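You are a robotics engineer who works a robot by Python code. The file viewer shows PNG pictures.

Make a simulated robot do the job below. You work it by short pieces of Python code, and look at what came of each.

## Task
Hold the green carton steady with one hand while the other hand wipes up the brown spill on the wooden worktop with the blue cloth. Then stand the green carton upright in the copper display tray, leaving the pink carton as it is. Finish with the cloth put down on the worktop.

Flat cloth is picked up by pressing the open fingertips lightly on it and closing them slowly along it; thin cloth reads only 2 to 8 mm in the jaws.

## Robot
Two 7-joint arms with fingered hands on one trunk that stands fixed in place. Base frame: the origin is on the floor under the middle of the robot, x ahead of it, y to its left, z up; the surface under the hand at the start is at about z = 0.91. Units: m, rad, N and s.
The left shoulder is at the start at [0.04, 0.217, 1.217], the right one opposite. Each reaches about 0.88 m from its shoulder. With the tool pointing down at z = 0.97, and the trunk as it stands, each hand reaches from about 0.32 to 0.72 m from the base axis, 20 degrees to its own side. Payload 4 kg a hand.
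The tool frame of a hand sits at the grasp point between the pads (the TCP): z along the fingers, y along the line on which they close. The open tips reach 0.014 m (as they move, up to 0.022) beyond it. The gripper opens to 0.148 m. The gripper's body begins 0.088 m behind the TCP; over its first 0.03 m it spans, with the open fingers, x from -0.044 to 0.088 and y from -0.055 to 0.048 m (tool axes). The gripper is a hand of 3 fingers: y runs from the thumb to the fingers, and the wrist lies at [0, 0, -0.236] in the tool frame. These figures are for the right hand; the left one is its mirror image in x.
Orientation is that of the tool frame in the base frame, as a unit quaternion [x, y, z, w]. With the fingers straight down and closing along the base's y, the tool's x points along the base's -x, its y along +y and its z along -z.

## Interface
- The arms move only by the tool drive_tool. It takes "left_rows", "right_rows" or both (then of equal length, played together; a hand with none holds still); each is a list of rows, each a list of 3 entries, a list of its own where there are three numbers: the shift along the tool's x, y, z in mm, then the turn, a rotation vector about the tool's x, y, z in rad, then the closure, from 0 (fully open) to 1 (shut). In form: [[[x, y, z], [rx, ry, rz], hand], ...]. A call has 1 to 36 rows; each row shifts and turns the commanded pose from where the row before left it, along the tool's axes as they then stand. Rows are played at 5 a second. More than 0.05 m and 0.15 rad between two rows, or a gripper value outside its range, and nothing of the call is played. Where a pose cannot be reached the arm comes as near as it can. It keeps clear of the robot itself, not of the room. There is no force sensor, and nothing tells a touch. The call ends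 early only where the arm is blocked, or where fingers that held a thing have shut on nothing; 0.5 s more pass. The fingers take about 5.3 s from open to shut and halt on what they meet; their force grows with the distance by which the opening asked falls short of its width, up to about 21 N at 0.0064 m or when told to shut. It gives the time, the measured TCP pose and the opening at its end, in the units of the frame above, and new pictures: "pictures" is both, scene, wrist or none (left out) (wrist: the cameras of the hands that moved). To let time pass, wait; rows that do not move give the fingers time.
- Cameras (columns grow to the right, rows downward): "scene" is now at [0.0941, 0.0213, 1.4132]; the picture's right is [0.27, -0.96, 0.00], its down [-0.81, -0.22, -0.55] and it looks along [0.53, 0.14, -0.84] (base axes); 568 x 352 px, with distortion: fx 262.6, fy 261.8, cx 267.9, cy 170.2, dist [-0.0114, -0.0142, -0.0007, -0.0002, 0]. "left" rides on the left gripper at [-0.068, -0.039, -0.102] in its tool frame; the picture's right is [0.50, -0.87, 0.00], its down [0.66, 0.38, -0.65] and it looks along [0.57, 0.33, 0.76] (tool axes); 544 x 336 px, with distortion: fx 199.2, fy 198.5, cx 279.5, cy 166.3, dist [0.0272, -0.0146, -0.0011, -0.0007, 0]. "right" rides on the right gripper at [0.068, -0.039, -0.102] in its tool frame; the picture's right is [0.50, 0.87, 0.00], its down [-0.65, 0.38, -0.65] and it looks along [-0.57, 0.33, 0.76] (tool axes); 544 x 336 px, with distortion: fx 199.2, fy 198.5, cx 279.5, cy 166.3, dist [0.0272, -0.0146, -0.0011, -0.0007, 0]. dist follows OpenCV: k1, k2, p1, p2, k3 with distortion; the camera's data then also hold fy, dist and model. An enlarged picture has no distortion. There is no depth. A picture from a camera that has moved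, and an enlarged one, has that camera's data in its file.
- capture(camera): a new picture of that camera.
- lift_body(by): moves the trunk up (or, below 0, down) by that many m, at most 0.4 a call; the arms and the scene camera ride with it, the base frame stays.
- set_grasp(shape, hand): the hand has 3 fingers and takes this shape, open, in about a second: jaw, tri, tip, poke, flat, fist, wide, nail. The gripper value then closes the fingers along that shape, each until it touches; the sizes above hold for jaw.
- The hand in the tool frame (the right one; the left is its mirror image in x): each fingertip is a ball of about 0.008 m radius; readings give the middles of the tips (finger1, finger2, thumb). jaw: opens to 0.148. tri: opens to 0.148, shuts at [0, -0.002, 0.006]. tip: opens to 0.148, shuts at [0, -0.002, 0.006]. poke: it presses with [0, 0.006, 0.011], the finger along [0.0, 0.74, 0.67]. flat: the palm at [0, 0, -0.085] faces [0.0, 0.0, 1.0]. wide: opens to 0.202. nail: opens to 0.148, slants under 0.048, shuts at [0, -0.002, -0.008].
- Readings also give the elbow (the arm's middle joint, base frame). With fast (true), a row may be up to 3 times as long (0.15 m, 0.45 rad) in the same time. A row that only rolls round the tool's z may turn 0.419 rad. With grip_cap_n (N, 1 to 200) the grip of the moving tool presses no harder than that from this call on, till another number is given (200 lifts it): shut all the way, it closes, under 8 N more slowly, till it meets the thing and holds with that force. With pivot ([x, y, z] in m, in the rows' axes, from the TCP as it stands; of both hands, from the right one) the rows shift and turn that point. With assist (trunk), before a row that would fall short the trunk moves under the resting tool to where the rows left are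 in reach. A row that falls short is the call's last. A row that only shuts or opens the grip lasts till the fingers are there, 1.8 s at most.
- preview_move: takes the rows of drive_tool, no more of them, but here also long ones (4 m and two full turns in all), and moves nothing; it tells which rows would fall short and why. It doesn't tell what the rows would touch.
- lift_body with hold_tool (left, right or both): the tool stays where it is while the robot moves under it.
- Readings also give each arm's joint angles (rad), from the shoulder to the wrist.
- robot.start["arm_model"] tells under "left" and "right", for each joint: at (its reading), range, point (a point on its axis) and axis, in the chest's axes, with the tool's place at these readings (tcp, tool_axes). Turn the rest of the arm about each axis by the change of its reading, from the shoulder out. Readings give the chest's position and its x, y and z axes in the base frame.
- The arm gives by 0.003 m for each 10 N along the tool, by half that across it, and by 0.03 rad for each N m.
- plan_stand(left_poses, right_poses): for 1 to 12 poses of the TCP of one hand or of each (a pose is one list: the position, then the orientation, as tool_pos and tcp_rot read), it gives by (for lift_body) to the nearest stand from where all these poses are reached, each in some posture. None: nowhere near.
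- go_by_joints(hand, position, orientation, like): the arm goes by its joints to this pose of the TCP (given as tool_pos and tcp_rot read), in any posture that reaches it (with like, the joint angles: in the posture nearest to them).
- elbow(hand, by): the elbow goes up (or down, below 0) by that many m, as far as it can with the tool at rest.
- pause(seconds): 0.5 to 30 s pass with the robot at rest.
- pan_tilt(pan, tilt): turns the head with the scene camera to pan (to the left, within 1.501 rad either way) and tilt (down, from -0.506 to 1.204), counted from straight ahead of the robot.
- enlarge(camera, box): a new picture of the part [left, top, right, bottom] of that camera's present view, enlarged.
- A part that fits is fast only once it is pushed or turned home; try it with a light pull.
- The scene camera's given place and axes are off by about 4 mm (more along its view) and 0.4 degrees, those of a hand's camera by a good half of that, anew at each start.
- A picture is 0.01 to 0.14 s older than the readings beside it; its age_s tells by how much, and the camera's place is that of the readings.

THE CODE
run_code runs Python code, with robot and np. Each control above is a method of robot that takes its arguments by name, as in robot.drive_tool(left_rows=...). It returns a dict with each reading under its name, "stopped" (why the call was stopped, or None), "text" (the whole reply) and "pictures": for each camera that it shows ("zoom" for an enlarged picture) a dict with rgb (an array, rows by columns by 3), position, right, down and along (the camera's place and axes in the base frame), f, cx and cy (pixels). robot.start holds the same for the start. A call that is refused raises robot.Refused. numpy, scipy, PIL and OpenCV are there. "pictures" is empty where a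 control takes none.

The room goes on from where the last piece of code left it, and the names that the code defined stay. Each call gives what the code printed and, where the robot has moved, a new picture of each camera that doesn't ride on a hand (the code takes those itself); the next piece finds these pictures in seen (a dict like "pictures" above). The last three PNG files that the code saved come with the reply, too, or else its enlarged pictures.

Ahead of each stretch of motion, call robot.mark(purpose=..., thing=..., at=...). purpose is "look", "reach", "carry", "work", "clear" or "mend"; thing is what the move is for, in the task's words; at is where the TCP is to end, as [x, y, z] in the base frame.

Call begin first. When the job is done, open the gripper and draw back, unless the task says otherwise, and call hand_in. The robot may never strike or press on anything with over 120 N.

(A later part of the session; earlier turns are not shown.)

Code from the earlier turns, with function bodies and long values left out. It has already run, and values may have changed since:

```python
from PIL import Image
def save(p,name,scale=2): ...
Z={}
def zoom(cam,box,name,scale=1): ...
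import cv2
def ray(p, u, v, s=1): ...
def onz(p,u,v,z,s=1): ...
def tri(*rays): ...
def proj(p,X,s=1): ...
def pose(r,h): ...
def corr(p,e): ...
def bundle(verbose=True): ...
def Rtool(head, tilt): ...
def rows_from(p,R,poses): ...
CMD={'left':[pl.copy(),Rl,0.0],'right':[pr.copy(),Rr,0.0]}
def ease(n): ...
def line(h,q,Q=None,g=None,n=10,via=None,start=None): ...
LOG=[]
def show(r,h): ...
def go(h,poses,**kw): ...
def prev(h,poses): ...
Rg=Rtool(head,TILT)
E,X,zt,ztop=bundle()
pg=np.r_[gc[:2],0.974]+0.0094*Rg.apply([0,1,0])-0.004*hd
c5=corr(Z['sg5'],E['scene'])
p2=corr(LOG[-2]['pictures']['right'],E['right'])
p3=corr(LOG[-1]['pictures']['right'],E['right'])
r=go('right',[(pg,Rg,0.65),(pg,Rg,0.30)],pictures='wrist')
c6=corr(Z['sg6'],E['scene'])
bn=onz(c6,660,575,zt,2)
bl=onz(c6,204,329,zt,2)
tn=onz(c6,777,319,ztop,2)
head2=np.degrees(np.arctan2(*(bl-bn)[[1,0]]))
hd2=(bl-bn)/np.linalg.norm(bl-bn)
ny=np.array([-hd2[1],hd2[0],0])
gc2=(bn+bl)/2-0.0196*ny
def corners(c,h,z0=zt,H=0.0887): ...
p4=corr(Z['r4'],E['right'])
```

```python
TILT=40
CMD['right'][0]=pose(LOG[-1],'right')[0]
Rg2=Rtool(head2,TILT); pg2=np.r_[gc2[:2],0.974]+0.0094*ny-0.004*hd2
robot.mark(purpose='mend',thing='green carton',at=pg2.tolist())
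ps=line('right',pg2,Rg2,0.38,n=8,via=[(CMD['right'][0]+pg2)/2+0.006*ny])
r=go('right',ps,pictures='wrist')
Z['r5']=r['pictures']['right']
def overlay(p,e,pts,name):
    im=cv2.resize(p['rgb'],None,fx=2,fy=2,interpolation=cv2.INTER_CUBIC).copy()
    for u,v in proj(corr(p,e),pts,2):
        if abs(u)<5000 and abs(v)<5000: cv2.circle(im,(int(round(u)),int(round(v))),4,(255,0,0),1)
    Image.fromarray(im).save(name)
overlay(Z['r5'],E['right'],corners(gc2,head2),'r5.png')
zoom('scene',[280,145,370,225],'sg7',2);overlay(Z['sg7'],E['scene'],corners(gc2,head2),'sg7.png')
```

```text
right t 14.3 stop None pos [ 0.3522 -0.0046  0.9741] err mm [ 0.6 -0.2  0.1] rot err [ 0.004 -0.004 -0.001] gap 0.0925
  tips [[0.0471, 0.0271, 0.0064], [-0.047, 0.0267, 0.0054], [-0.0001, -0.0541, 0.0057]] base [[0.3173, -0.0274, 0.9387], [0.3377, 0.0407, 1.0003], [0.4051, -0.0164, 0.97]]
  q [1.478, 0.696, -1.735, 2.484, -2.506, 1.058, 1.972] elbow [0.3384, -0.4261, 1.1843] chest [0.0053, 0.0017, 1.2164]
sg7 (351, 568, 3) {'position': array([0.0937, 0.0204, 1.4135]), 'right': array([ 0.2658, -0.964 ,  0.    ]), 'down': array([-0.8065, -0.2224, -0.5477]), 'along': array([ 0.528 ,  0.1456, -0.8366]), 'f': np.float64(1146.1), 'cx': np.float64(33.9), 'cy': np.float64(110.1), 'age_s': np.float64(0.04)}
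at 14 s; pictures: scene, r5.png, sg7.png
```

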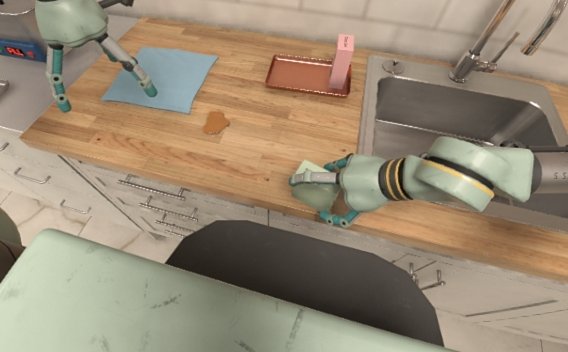

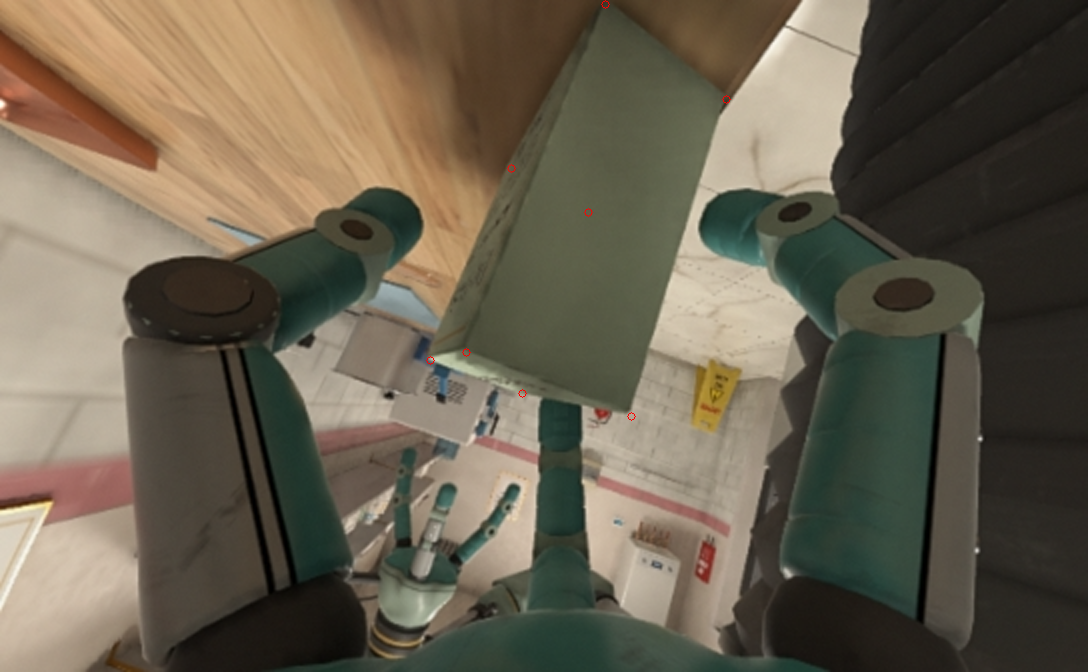

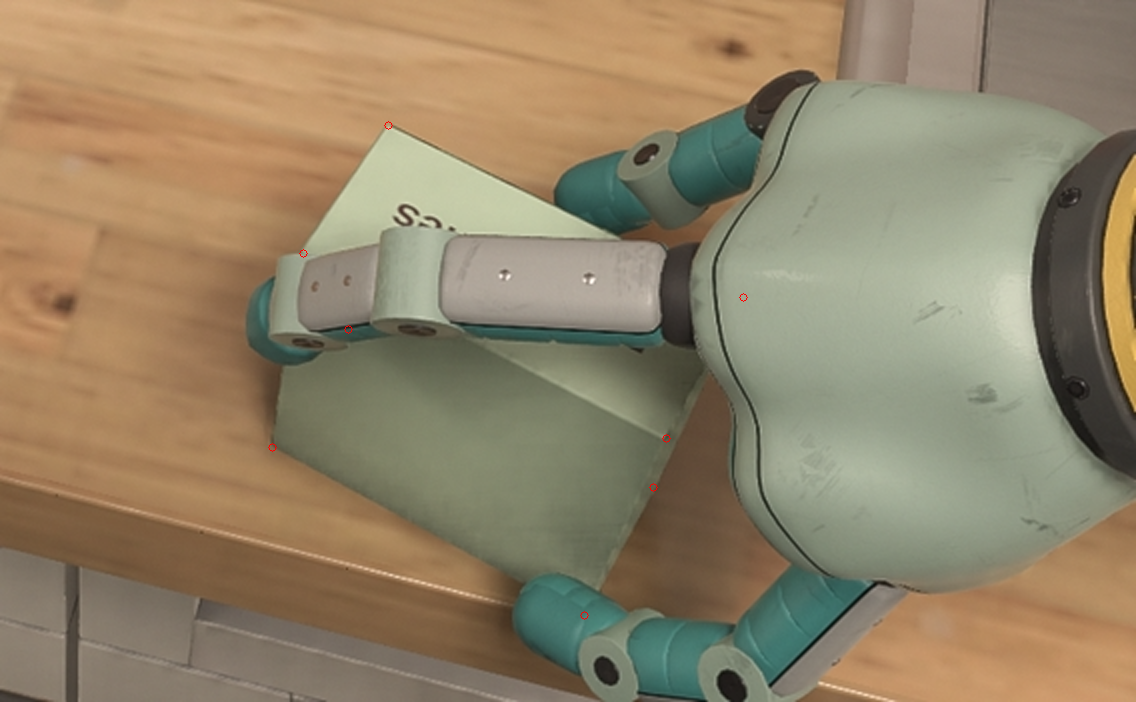

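```python
robot.mark(purpose='reach',thing='green carton',at=pg2.tolist())
r=go('right',[(pg2,Rg2,0.75)],grip_cap_n=10,pictures='wrist')
Z['r6']=r['pictures']['right'];overlay(Z['r6'],E['right'],corners(gc2,head2),'r6.png')
zoom('scene',[280,145,370,225],'sg8',2);overlay(Z['sg8'],E['scene'],corners(gc2,head2),'sg8.png')
print(r['text'])
```

```text
right t 15.8 stop None pos [ 0.3521 -0.0049  0.9736] err mm [ 0.5 -0.5 -0.4] rot err [ 0.005 -0.004 -0.003] gap 0.051
  tips [[0.0244, 0.017, 0.0051], [-0.0263, 0.0164, 0.0051], [-0.0001, -0.0338, 0.0058]] base [[0.3315, -0.0147, 0.9539], [0.343, 0.0222, 0.9867], [0.3856, -0.0109, 0.9693]]
  q [1.477, 0.696, -1.735, 2.484, -2.508, 1.058, 1.972] elbow [0.3347, -0.4279, 1.1839] chest [0.0054, 0.0016, 1.2164]
sg8 (351, 568, 3) {'position': array([0.0939, 0.0203, 1.4135]), 'right': array([ 0.2658, -0.964 ,  0.    ]), 'down': array([-0.8066, -0.2224, -0.5477]), 'along': array([ 0.528 ,  0.1456, -0.8367]), 'f': np.float64(1146.1), 'cx': np.float64(33.9), 'cy': np.float64(110.1), 'age_s': np.float64(0.045)}
time_s: 15.8
left_tool_pos: [0.3848, 0.397, 1.1089]
left_tcp_rot: [0.0, 1.0, -0.001, -0.001]
left_finger_gap: 0.1479
left_shape: jaw
left_fingertips: [[-0.0712, 0.0408, 0.0057], [0.071, 0.0408, 0.006], [-0.0002, -0.0817, 0.0055]]
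left_joint angles: [1.672, 1.258, -1.241, 1.99, -2.365, 2.529, -1.799]
left_elbow: [0.1764, 0.5549, 1.2412]
right_tool_pos: [0.3521, -0.0049, 0.9736]
right_tcp_rot: [-0.561, 0.752, 0.205, 0.277]
right_finger_gap: 0.051
right_shape: jaw
right_fingertips: [[0.0244, 0.017, 0.0051], [-0.0263, 0.0164, 0.0051], [-0.0001, -0.0338, 0.0058]]
right_joint angles: [1.477, 0.696, -1.735, 2.484, -2.508, 1.058, 1.972]
right_elbow: [0.3347, -0.4279, 1.1839]
right joints allow a turn about the tool's z of: [2.094, -5.76]
trunk travel left (down, up): [-0.387, 0.118]
chest position: [0.0054, 0.0016, 1.2164]
chest axes: [[1.0, 0.0, -0.0038], [0.0, 1.0, -0.001], [0.0038, 0.001, 1.0]]
head pan, tilt: [0.269, 0.988]
at 16 s; pictures: scene, r6.png, sg8.png
```

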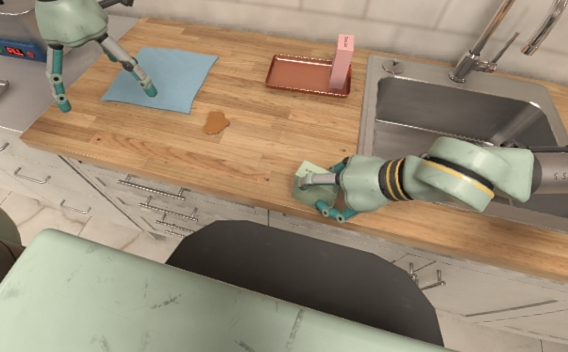

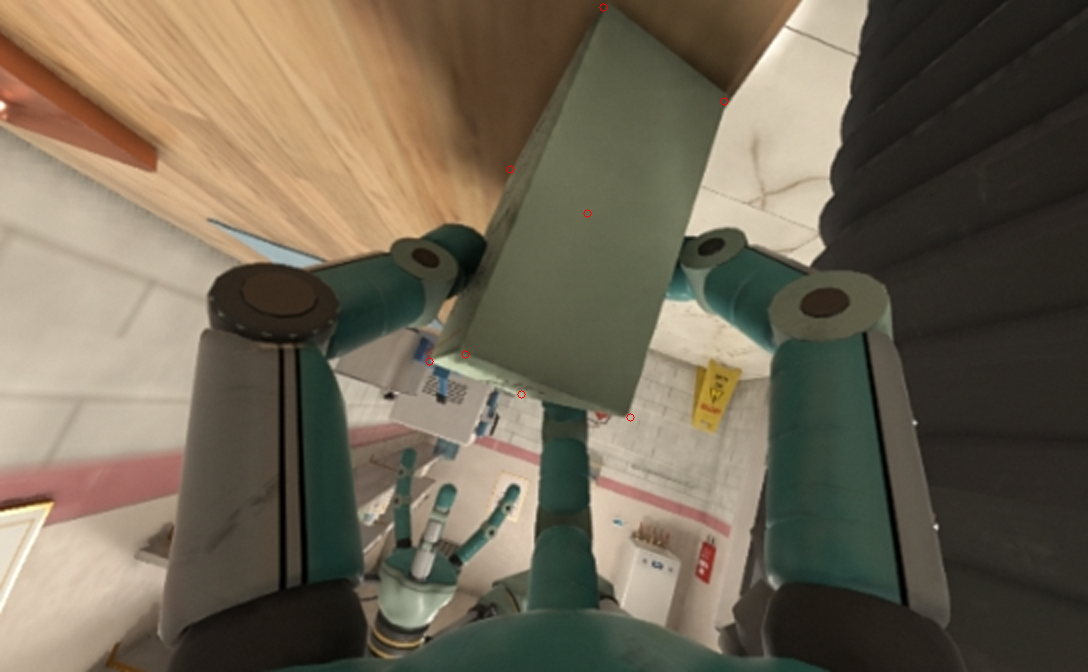

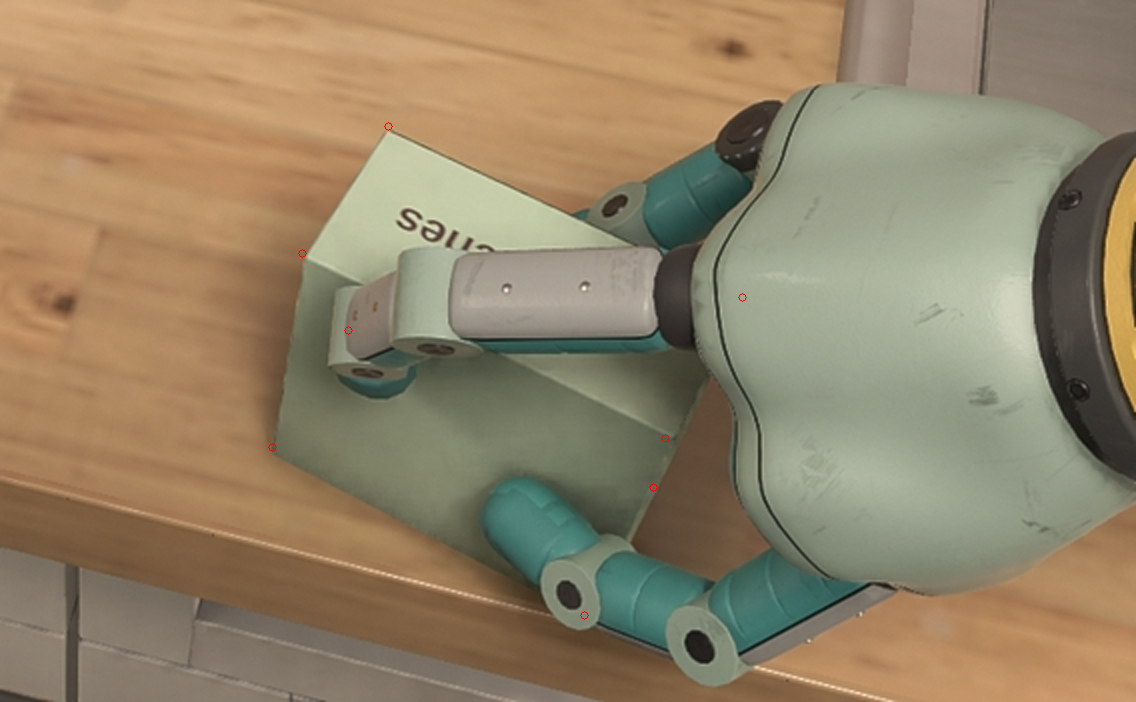

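```python
GRASP_R=pose(LOG[-1],'right')
CMD['left'][0]=pose(LOG[-1],'left')[0]
R0=Rtool(0,0); pc=np.array([0.605,0.465,0.975])
ps=line('left',pc,R0,0.0,n=13,via=[[0.59,0.46,1.08]])
if prev('left',ps+[(np.r_[pc[:2],0.925],R0,0)]):
    robot.mark(purpose='reach',thing='blue cloth',at=[0.605,0.465,0.929])
    r=go('left',ps,pictures='wrist'); show(r,'right')
    Z['l2']=r['pictures']['left']
    CL=np.array([X['cloth '+k] for k in ['near right','far right','far left','near left']])
    overlay(Z['l2'],E['left'],np.vstack([CL,X['knot'],X['plank'],X['plank2']]),'l2.png')
    zoom('scene',[90,20,250,140],'sc2',2); overlay(Z['sc2'],E['scene'],CL,'sc2.png')
```

```text
every row is in reach
left fingertips at the last pose, as now bent (base frame): [[0.676, 0.506, 0.923], [0.534, 0.506, 0.923], [0.605, 0.383, 0.923]]
left t 19.7 stop None pos [0.6033 0.4659 0.9797] err mm [-1.7  0.9  4.7] rot err [-0.002  0.002  0.002] gap 0.1479
  tips [[-0.0712, 0.0408, 0.0057], [0.071, 0.0408, 0.006], [-0.0002, -0.0817, 0.0055]] base [[0.6744, 0.5068, 0.9738], [0.5322, 0.5065, 0.9738], [0.6037, 0.3842, 0.9744]]
  q [1.524, 0.782, -1.426, 0.852, -2.33, 1.997, -2.166] elbow [0.3204, 0.4523, 1.2074] chest [0.0046, 0.0018, 1.2128]
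right t 19.7 stop None pos [ 0.3521 -0.0051  0.9739] err mm [ 0.5 -0.7 -0.1] rot err [ 0.005 -0.004 -0.003] gap 0.0495
  tips [[0.026, 0.015, 0.0049], [-0.0259, 0.0165, 0.0049], [0.0003, -0.0342, 0.0062]] base [[0.333, -0.0168, 0.9533], [0.3428, 0.0216, 0.9869], [0.386, -0.0113, 0.9691]]
  q [1.485, 0.696, -1.73, 2.491, -2.499, 1.063, 1.974] elbow [0.333, -0.4271, 1.1791] chest [0.0046, 0.0018, 1.2128]
sc2 (351, 568, 3) {'position': array([0.0949, 0.0201, 1.4102]), 'right': array([ 0.2658, -0.964 , -0.0004]), 'down': array([-0.807 , -0.2223, -0.5471]), 'along': array([ 0.5273,  0.1457, -0.8371]), 'f': np.float64(750.0), 'cx': np.float64(567.9), 'cy': np.float64(437.4), 'age_s': np.float64(0.015)}
at 20 s; pictures: scene, l2.png, sc2.png
```

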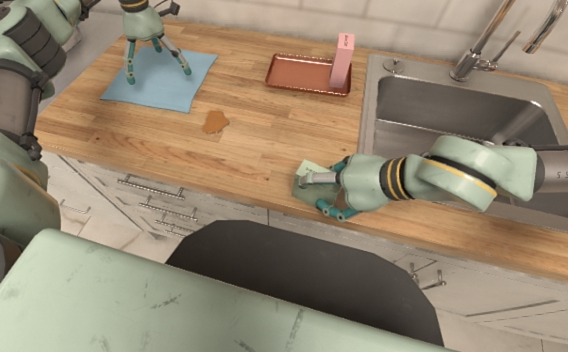

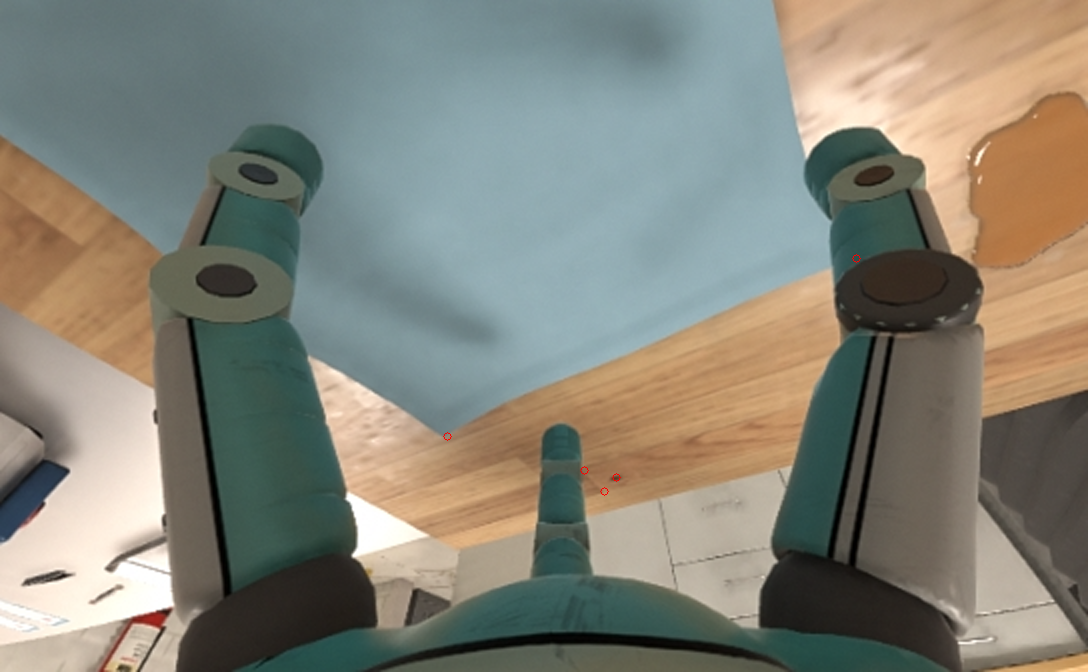

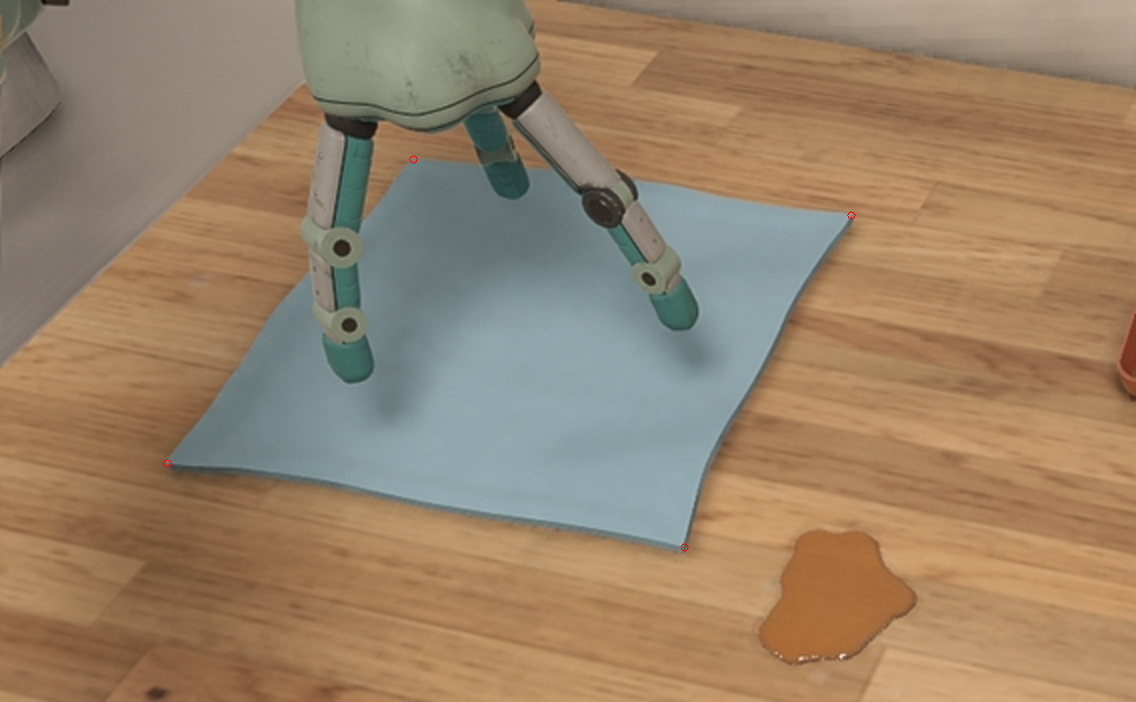

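```python
CMD['left'][0]=pose(LOG[-1],'left')[0]
pc=np.array([0.613,0.474,0.9285])
ps=line('left',pc,R0,0.0,n=7,via=[[0.613,0.474,0.945]])
if prev('left',ps):
    robot.mark(purpose='reach',thing='blue cloth',at=pc.tolist())
    r=go('left',ps,pictures='wrist')
    save(r['pictures']['left'],'l3.png')
    zoom('scene',[90,30,240,125],'sc3',2); overlay(Z['sc3'],E['scene'],CL,'sc3.png')
```

```text
every row is in reach
left fingertips at the last pose, as now bent (base frame): [[0.685, 0.514, 0.922], [0.543, 0.514, 0.921], [0.614, 0.391, 0.921]]
left t 21.6 stop None pos [0.6139 0.4728 0.9273] err mm [ 0.9 -1.2 -1.2] rot err [-0.002  0.002  0.   ] gap 0.1479
  tips [[-0.0712, 0.0408, 0.0057], [0.071, 0.0408, 0.006], [-0.0002, -0.0817, 0.0055]] base [[0.6851, 0.5136, 0.9214], [0.5429, 0.5136, 0.9214], [0.6141, 0.3911, 0.922]]
  q [1.433, 0.716, -1.398, 0.695, -2.295, 1.869, -2.194] elbow [0.3323, 0.4326, 1.1771] chest [0.0047, 0.0016, 1.2128]
sc3 (351, 568, 3) {'position': array([0.095 , 0.02  , 1.4102]), 'right': array([ 0.2658, -0.964 , -0.0005]), 'down': array([-0.807 , -0.2222, -0.5471]), 'along': array([ 0.5273,  0.1458, -0.8371]), 'f': np.float64(945.8), 'cx': np.float64(659.6), 'cy': np.float64(514.1), 'age_s': np.float64(0.048)}
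at 22 s; pictures: scene, l3.png, sc3.png
```

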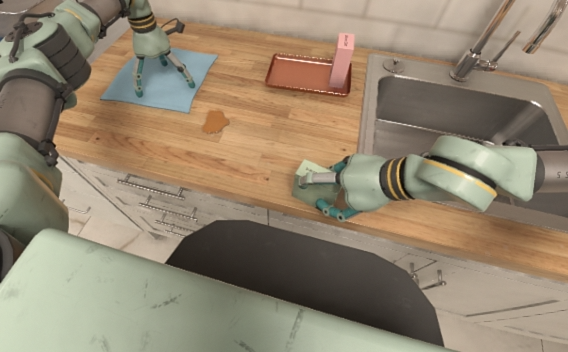

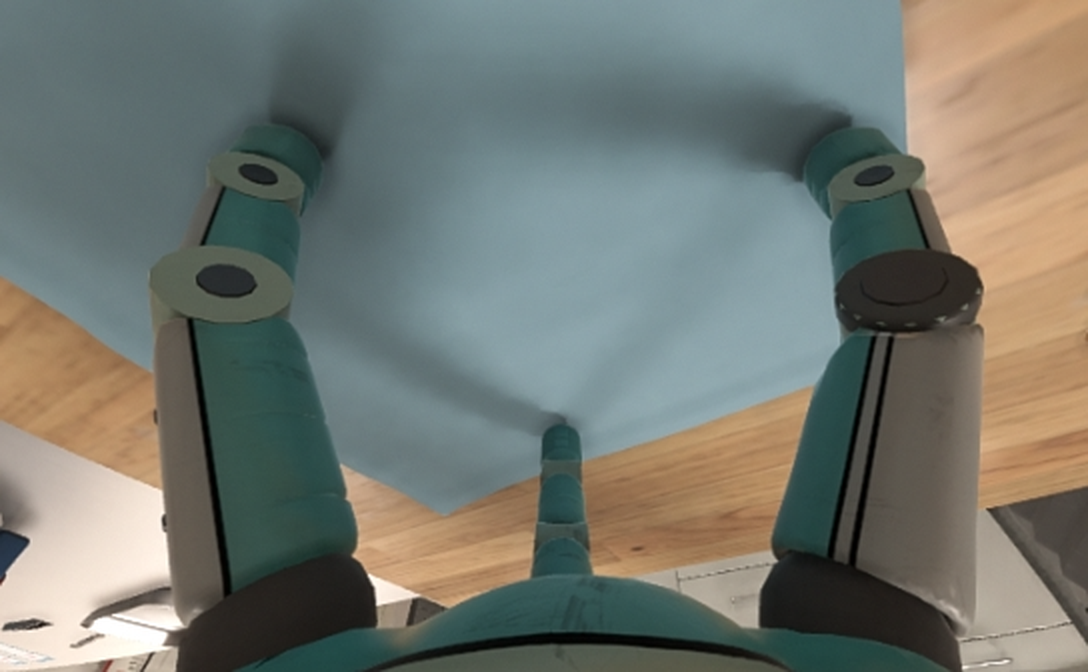

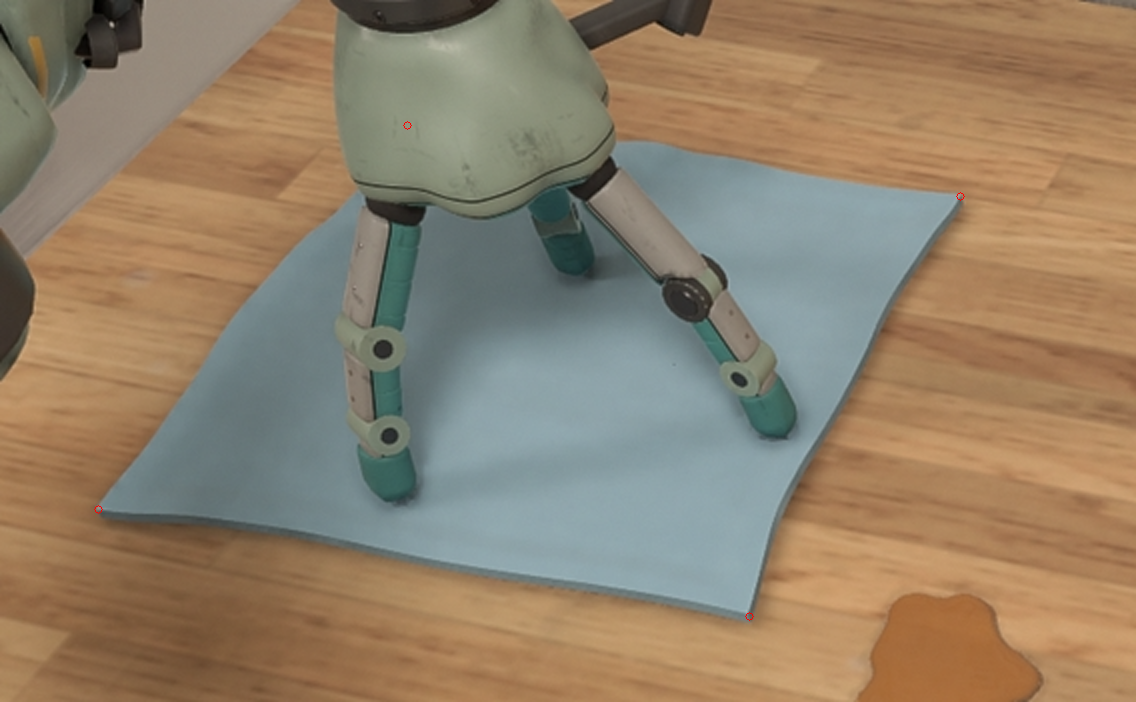

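```python
zoom('left',[260,195,300,225],'lt1',2)
zoom('scene',[175,72,205,95],'st3',2)
zoom('left',[385,40,455,100],'lt2',2)
```

```text
lt1 (333, 544, 3) {'position': array([0.6829, 0.4323, 1.0298]), 'right': array([-0.4988, -0.8668,  0.0016]), 'down': array([-0.6556,  0.3785,  0.6534]), 'along': array([-0.5669,  0.3249, -0.757 ]), 'f': np.float64(2211.4), 'cx': np.float64(266.1), 'cy': np.float64(-320.3), 'age_s': np.float64(0.03)}
st3 (351, 568, 3) {'position': array([0.095 , 0.02  , 1.4102]), 'right': array([ 0.2658, -0.964 , -0.0005]), 'down': array([-0.807 , -0.2222, -0.5471]), 'along': array([ 0.5273,  0.1458, -0.8371]), 'f': np.float64(3542.6), 'cx': np.float64(1337.6), 'cy': np.float64(1351.0), 'age_s': np.float64(0.048)}
lt2 (333, 544, 3) {'position': array([0.6829, 0.4323, 1.0298]), 'right': array([-0.4988, -0.8668,  0.0016]), 'down': array([-0.6556,  0.3785,  0.6534]), 'along': array([-0.5669,  0.3249, -0.757 ]), 'f': np.float64(1113.8), 'cx': np.float64(-505.0), 'cy': np.float64(699.3), 'age_s': np.float64(0.03)}
at 22 s; pictures: lt1.png, st3.png, lt2.png
```

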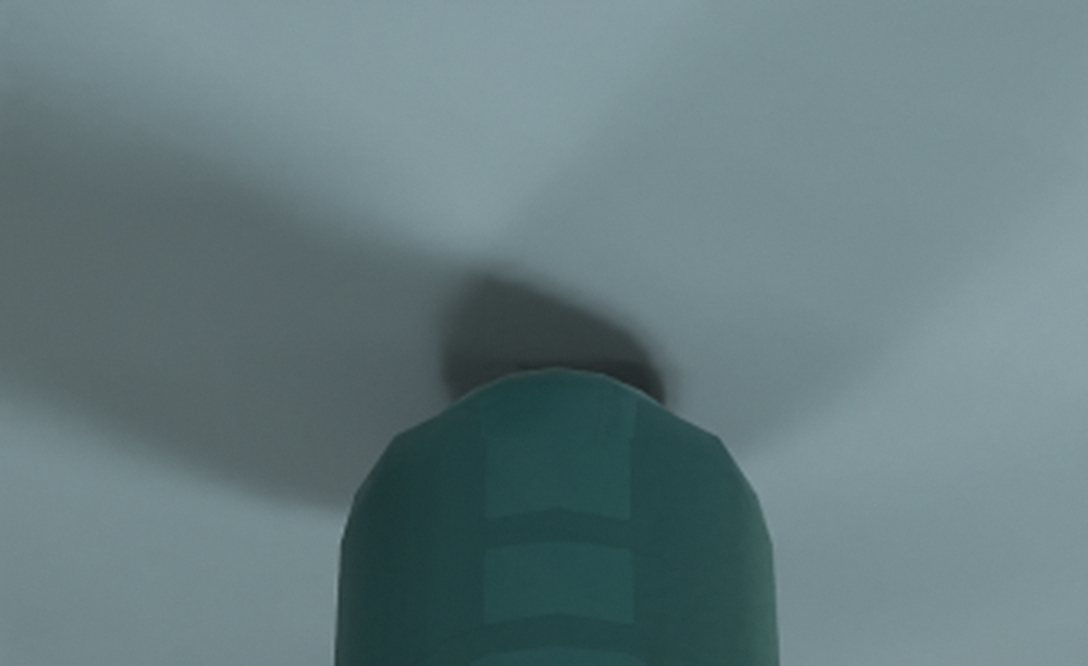

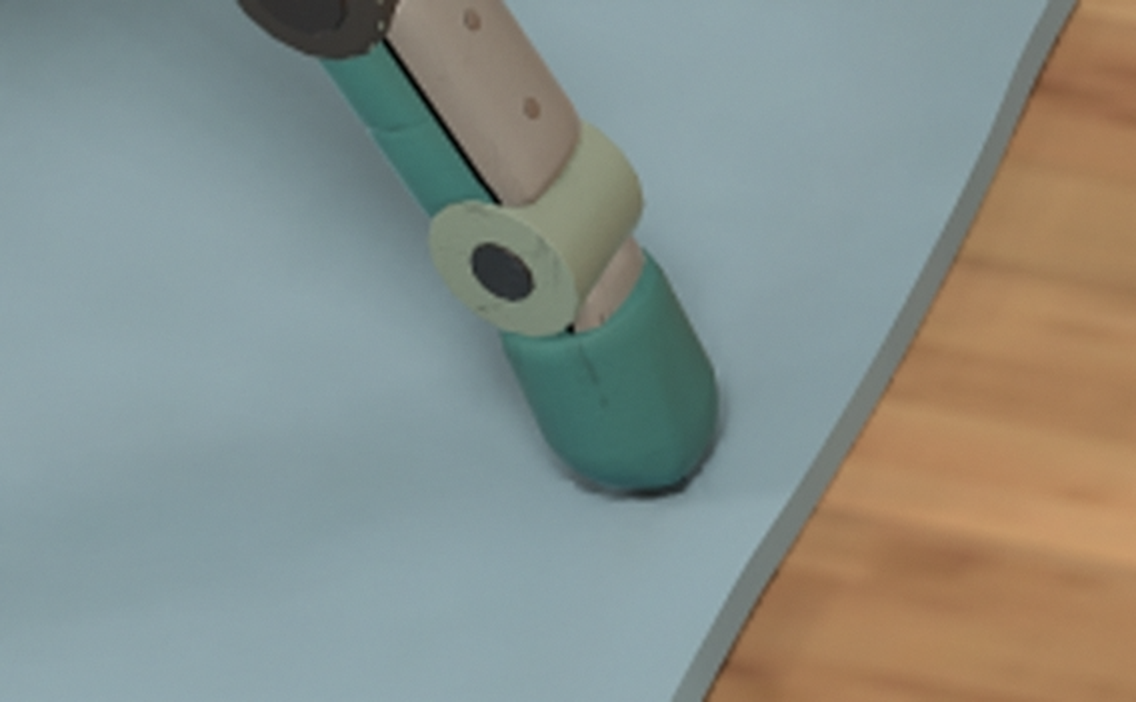

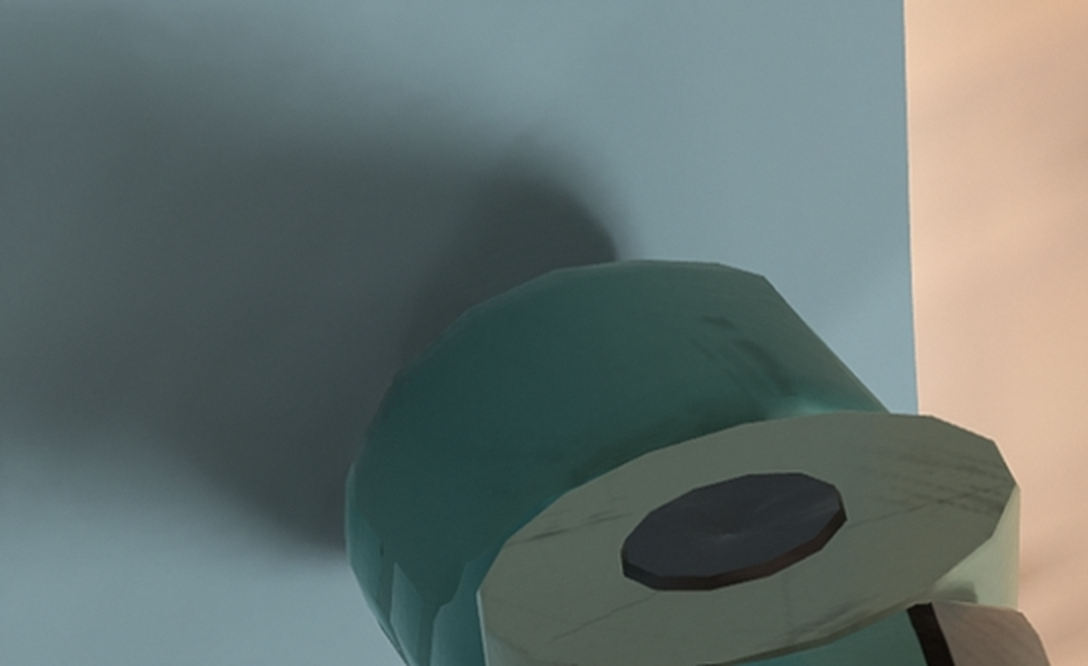

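```python
CMD['left'][0]=pose(LOG[-1],'left')[0]
pc=CMD['left'][0]+[0,0,-0.0035]
robot.mark(purpose='reach',thing='blue cloth',at=pc.tolist())
r=go('left',line('left',pc,R0,0.0,n=2))
zoom('left',[260,195,300,225],'lt1',2)
zoom('scene',[175,72,205,95],'st3',2)
```

```text
left t 22.2 stop None pos [0.6141 0.472  0.9258] err mm [ 0.2 -0.8  2. ] rot err [-0.002  0.     0.   ] gap 0.1479
  tips [[-0.0712, 0.0408, 0.0057], [0.071, 0.0408, 0.006], [-0.0002, -0.0817, 0.0055]] base [[0.6853, 0.5128, 0.92], [0.5431, 0.5128, 0.9197], [0.6143, 0.3903, 0.9205]]
  q [1.429, 0.719, -1.396, 0.702, -2.293, 1.864, -2.187] elbow [0.3303, 0.4377, 1.178] chest [0.0043, 0.0014, 1.2129]
lt1 (333, 544, 3) {'position': array([0.6815, 0.4327, 1.0275]), 'right': array([-0.4985, -0.8669,  0.0016]), 'down': array([-0.6549,  0.3779,  0.6544]), 'along': array([-0.568 ,  0.3251, -0.7561]), 'f': np.float64(2211.4), 'cx': np.float64(266.1), 'cy': np.float64(-320.3), 'age_s': np.float64(0.016)}
st3 (351, 568, 3) {'position': array([0.0945, 0.0197, 1.4103]), 'right': array([ 0.2658, -0.964 , -0.0006]), 'down': array([-0.8069, -0.2221, -0.5474]), 'along': array([ 0.5276,  0.1459, -0.8369]), 'f': np.float64(3542.6), 'cx': np.float64(1337.6), 'cy': np.float64(1351.0), 'age_s': np.float64(0.033)}
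at 22 s; pictures: scene, lt1.png, st3.png
```

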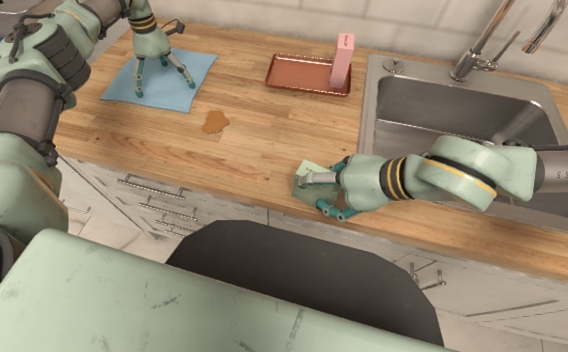

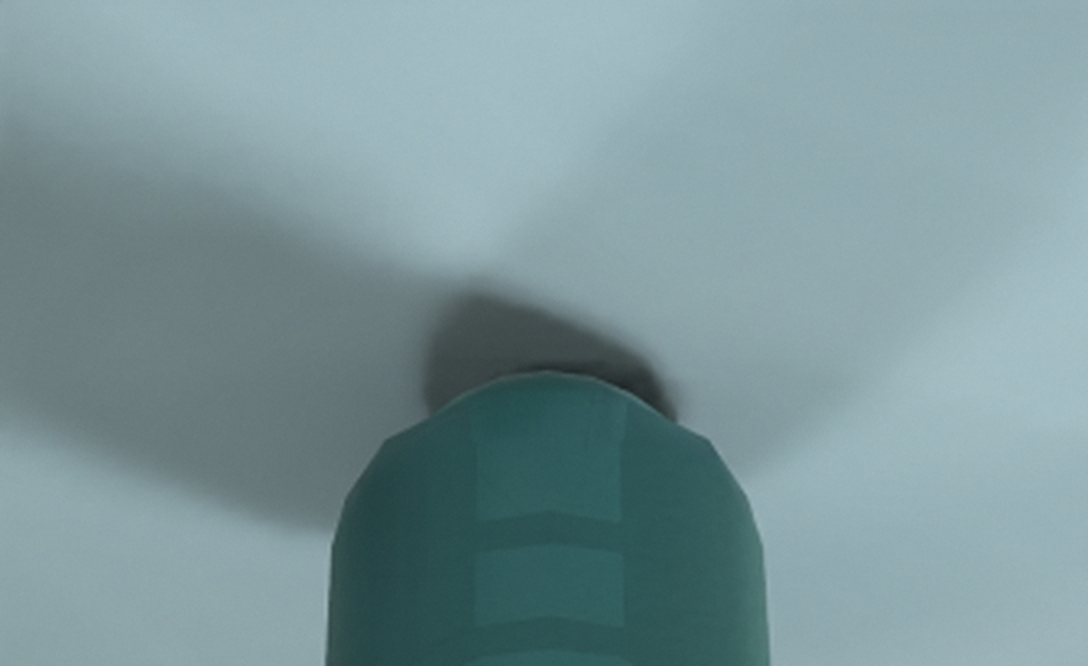

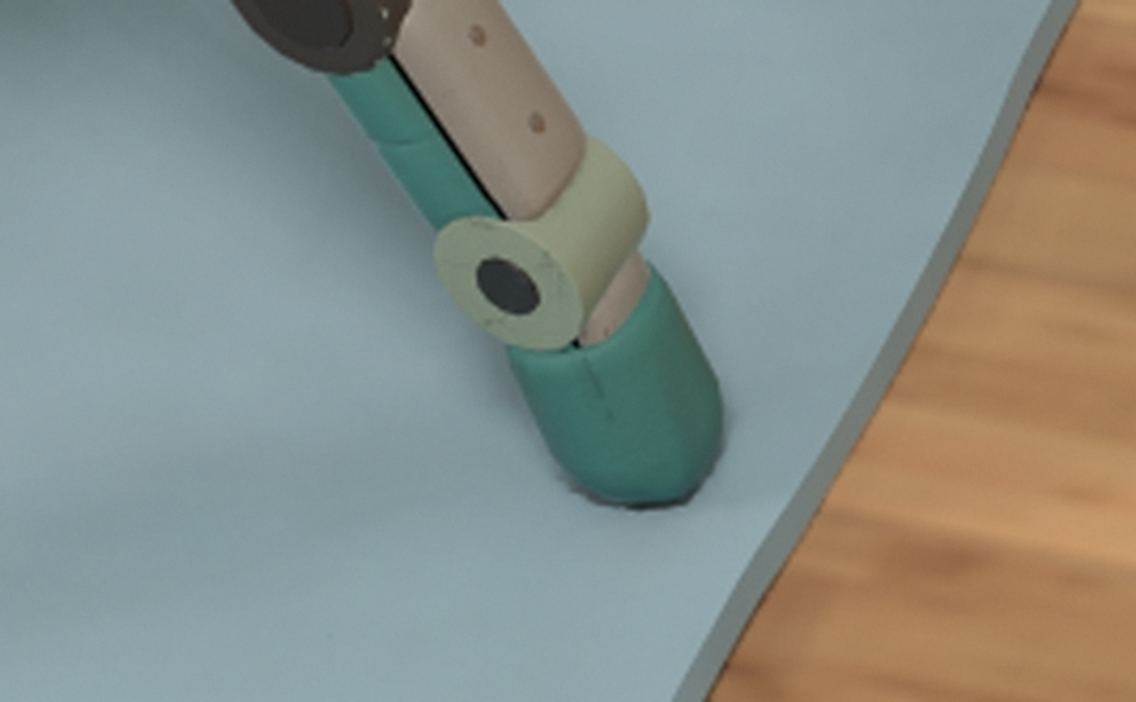

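```python
robot.mark(purpose='reach',thing='blue cloth',at=pc.tolist())
r=go('left',[(pc,R0,g) for g in np.linspace(0,1,29)[1:]]+[(pc,R0,1.0)],pictures='wrist')
save(r['pictures']['left'],'l4.png')
zoom('scene',[90,30,240,125],'sc4',2)
```

```text
left t 35.3 stop None pos [0.614  0.471  0.9254] err mm [ 0.1 -1.8  1.6] rot err [ 0.002 -0.002  0.002] gap 0.023
  tips [[-0.0096, 0.0051, 0.0022], [0.0106, 0.0052, 0.0026], [-0.0005, -0.0158, 0.0038]] base [[0.6236, 0.4761, 0.9232], [0.6034, 0.4762, 0.9228], [0.6145, 0.4552, 0.9216]]
  q [1.424, 0.723, -1.395, 0.712, -2.293, 1.861, -2.18] elbow [0.3286, 0.4387, 1.1761] chest [0.0053, 0.0008, 1.2142]
sc4 (351, 568, 3) {'position': array([0.0945, 0.0196, 1.4102]), 'right': array([ 0.2658, -0.964 , -0.0006]), 'down': array([-0.8069, -0.2221, -0.5474]), 'along': array([ 0.5276,  0.146 , -0.8369]), 'f': np.float64(945.8), 'cx': np.float64(659.6), 'cy': np.float64(514.1), 'age_s': np.float64(0.043)}
at 35 s; pictures: scene, l4.png, sc4.png
```

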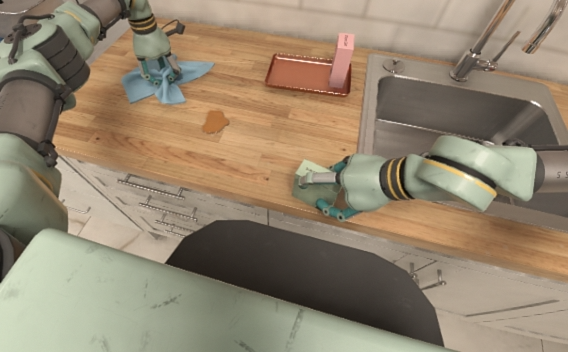

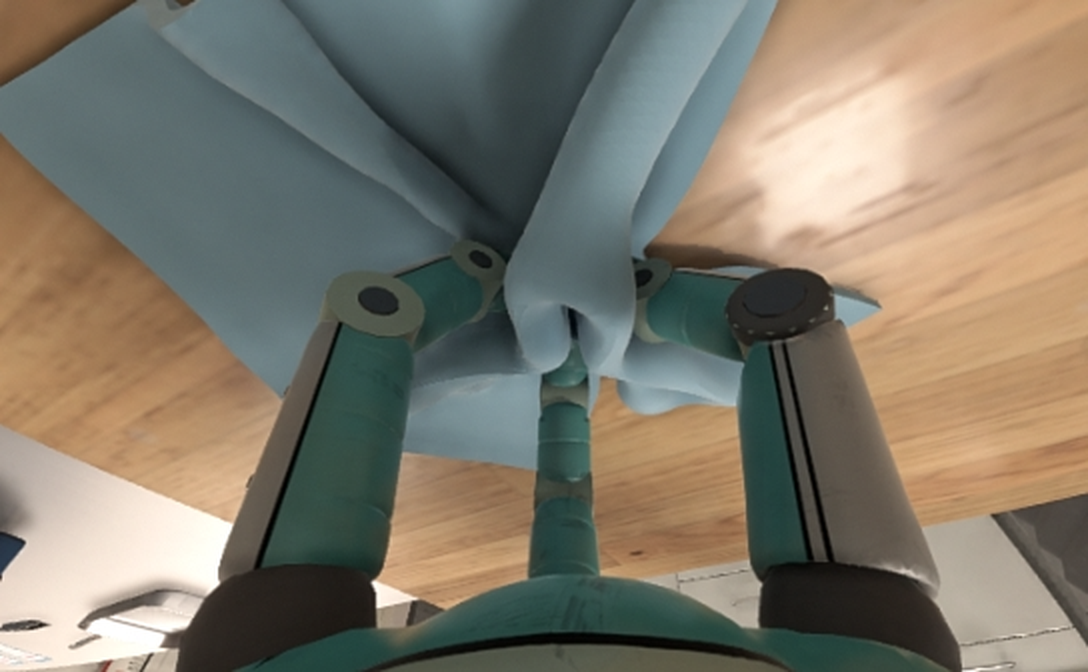

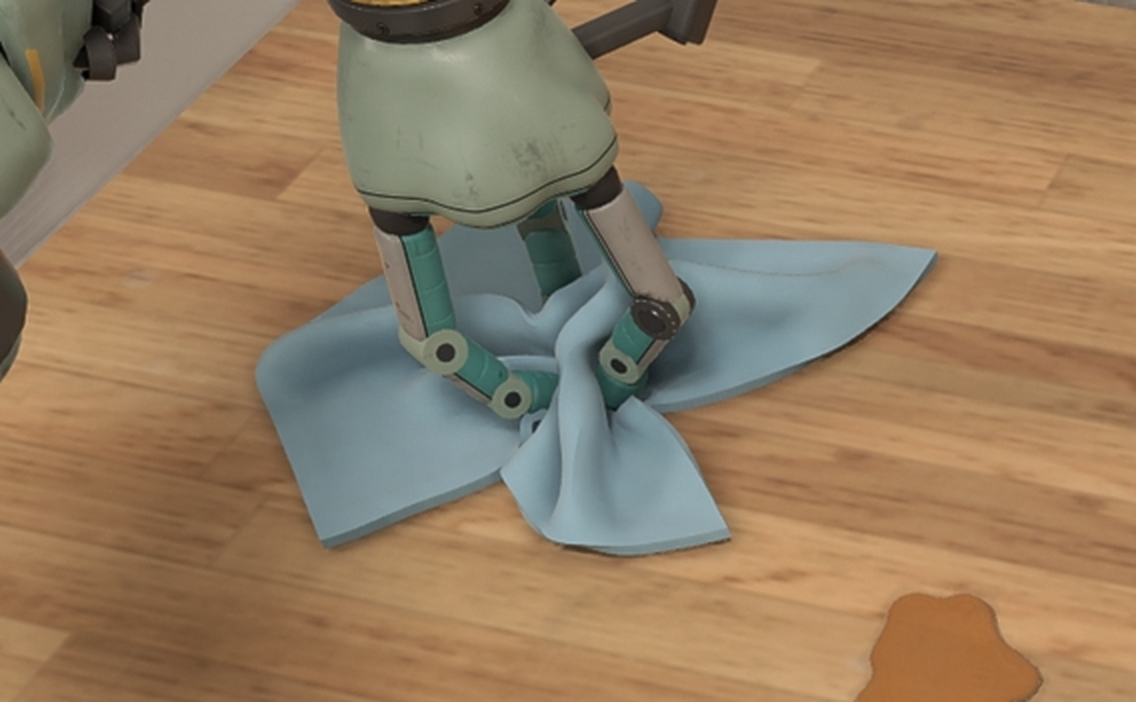

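```python
c=corr(Z['sc4'],E['scene']); print([(onz(c,*uv,0.915,2)[:2]-pc[:2]).round(3).tolist() for uv in [(937,250),(730,535),(327,543),(258,365),(640,182)]])
c=corr(Z['sc2'],E['scene']); SP=np.array([onz(c,*uv,zt,2)[:2] for uv in [(805,531),(868,532),(916,598),(850,657),(793,663),(760,635),(783,575)]]);print(SP.round(3).tolist())
RW=Rtool(55,0); zw=pc[2]
w0=np.array([0.565,0.318,zw+0.002])
ps=line('left',w0,RW,1.0,n=15,via=[pc+[0,0,0.065],w0+[0,0,0.065]])
if prev('left',ps+[([0.45,0.31,zw],RW,1),([0.45,0.235,zw],RW,1),([0.57,0.235,zw],RW,1)]):
    robot.mark(purpose='carry',thing='blue cloth',at=w0.tolist())
    r=go('left',ps,pictures='wrist'); show(r,'right')
    save(r['pictures']['left'],'l5.png')
    zoom('scene',[130,45,290,155],'sc5',2)
```

```text
[[0.127, -0.102], [-0.057, -0.093], [-0.102, 0.052], [-0.017, 0.135], [0.138, 0.043]]
[[0.547, 0.307], [0.554, 0.279], [0.521, 0.243], [0.48, 0.259], [0.47, 0.281], [0.481, 0.302], [0.518, 0.306]]
every row is in reach
left fingertips at the last pose, as now bent (base frame): [[0.572, 0.246, 0.921], [0.56, 0.228, 0.92], [0.583, 0.226, 0.92]]
left t 38.7 stop None pos [0.5632 0.3153 0.9274] err mm [-1.8 -2.7  1.6] rot err [ 0.001 -0.002  0.   ] gap 0.0213
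  tips [[-0.0125, 0.0019, 0.0037], [0.0077, 0.0081, 0.002], [0.0003, -0.0144, 0.0029]] base [[0.5688, 0.3266, 0.9237], [0.5522, 0.3136, 0.9254], [0.5748, 0.3068, 0.9245]]
  q [1.239, 0.75, -1.162, 1.412, -2.56, 2.101, -0.735] elbow [0.3135, 0.4445, 1.1383] chest [0.0041, -0.0002, 1.2182]
right t 38.7 stop None pos [ 0.35   -0.0068  0.9748] err mm [-1.6 -2.4  0.8] rot err [ 0.004 -0.004 -0.001] gap 0.0493
  tips [[0.026, 0.015, 0.0049], [-0.0259, 0.0165, 0.0049], [0.0003, -0.0342, 0.0062]] base [[0.3309, -0.0185, 0.9542], [0.3407, 0.0199, 0.9878], [0.3839, -0.0129, 0.97]]
  q [1.473, 0.696, -1.737, 2.485, -2.513, 1.059, 1.972] elbow [0.3377, -0.4291, 1.1846] chest [0.0041, -0.0002, 1.2182]
sc5 (351, 568, 3) {'position': array([0.0941, 0.0192, 1.4147]), 'right': array([ 0.2658, -0.964 , -0.0008]), 'down': array([-0.8067, -0.2219, -0.5477]), 'along': array([ 0.5278,  0.1462, -0.8367]), 'f': np.float64(827.7), 'cx': np.float64(468.2), 'cy': np.float64(398.9), 'age_s': np.float64(0.021)}
at 39 s; pictures: scene, l5.png, sc5.png
```

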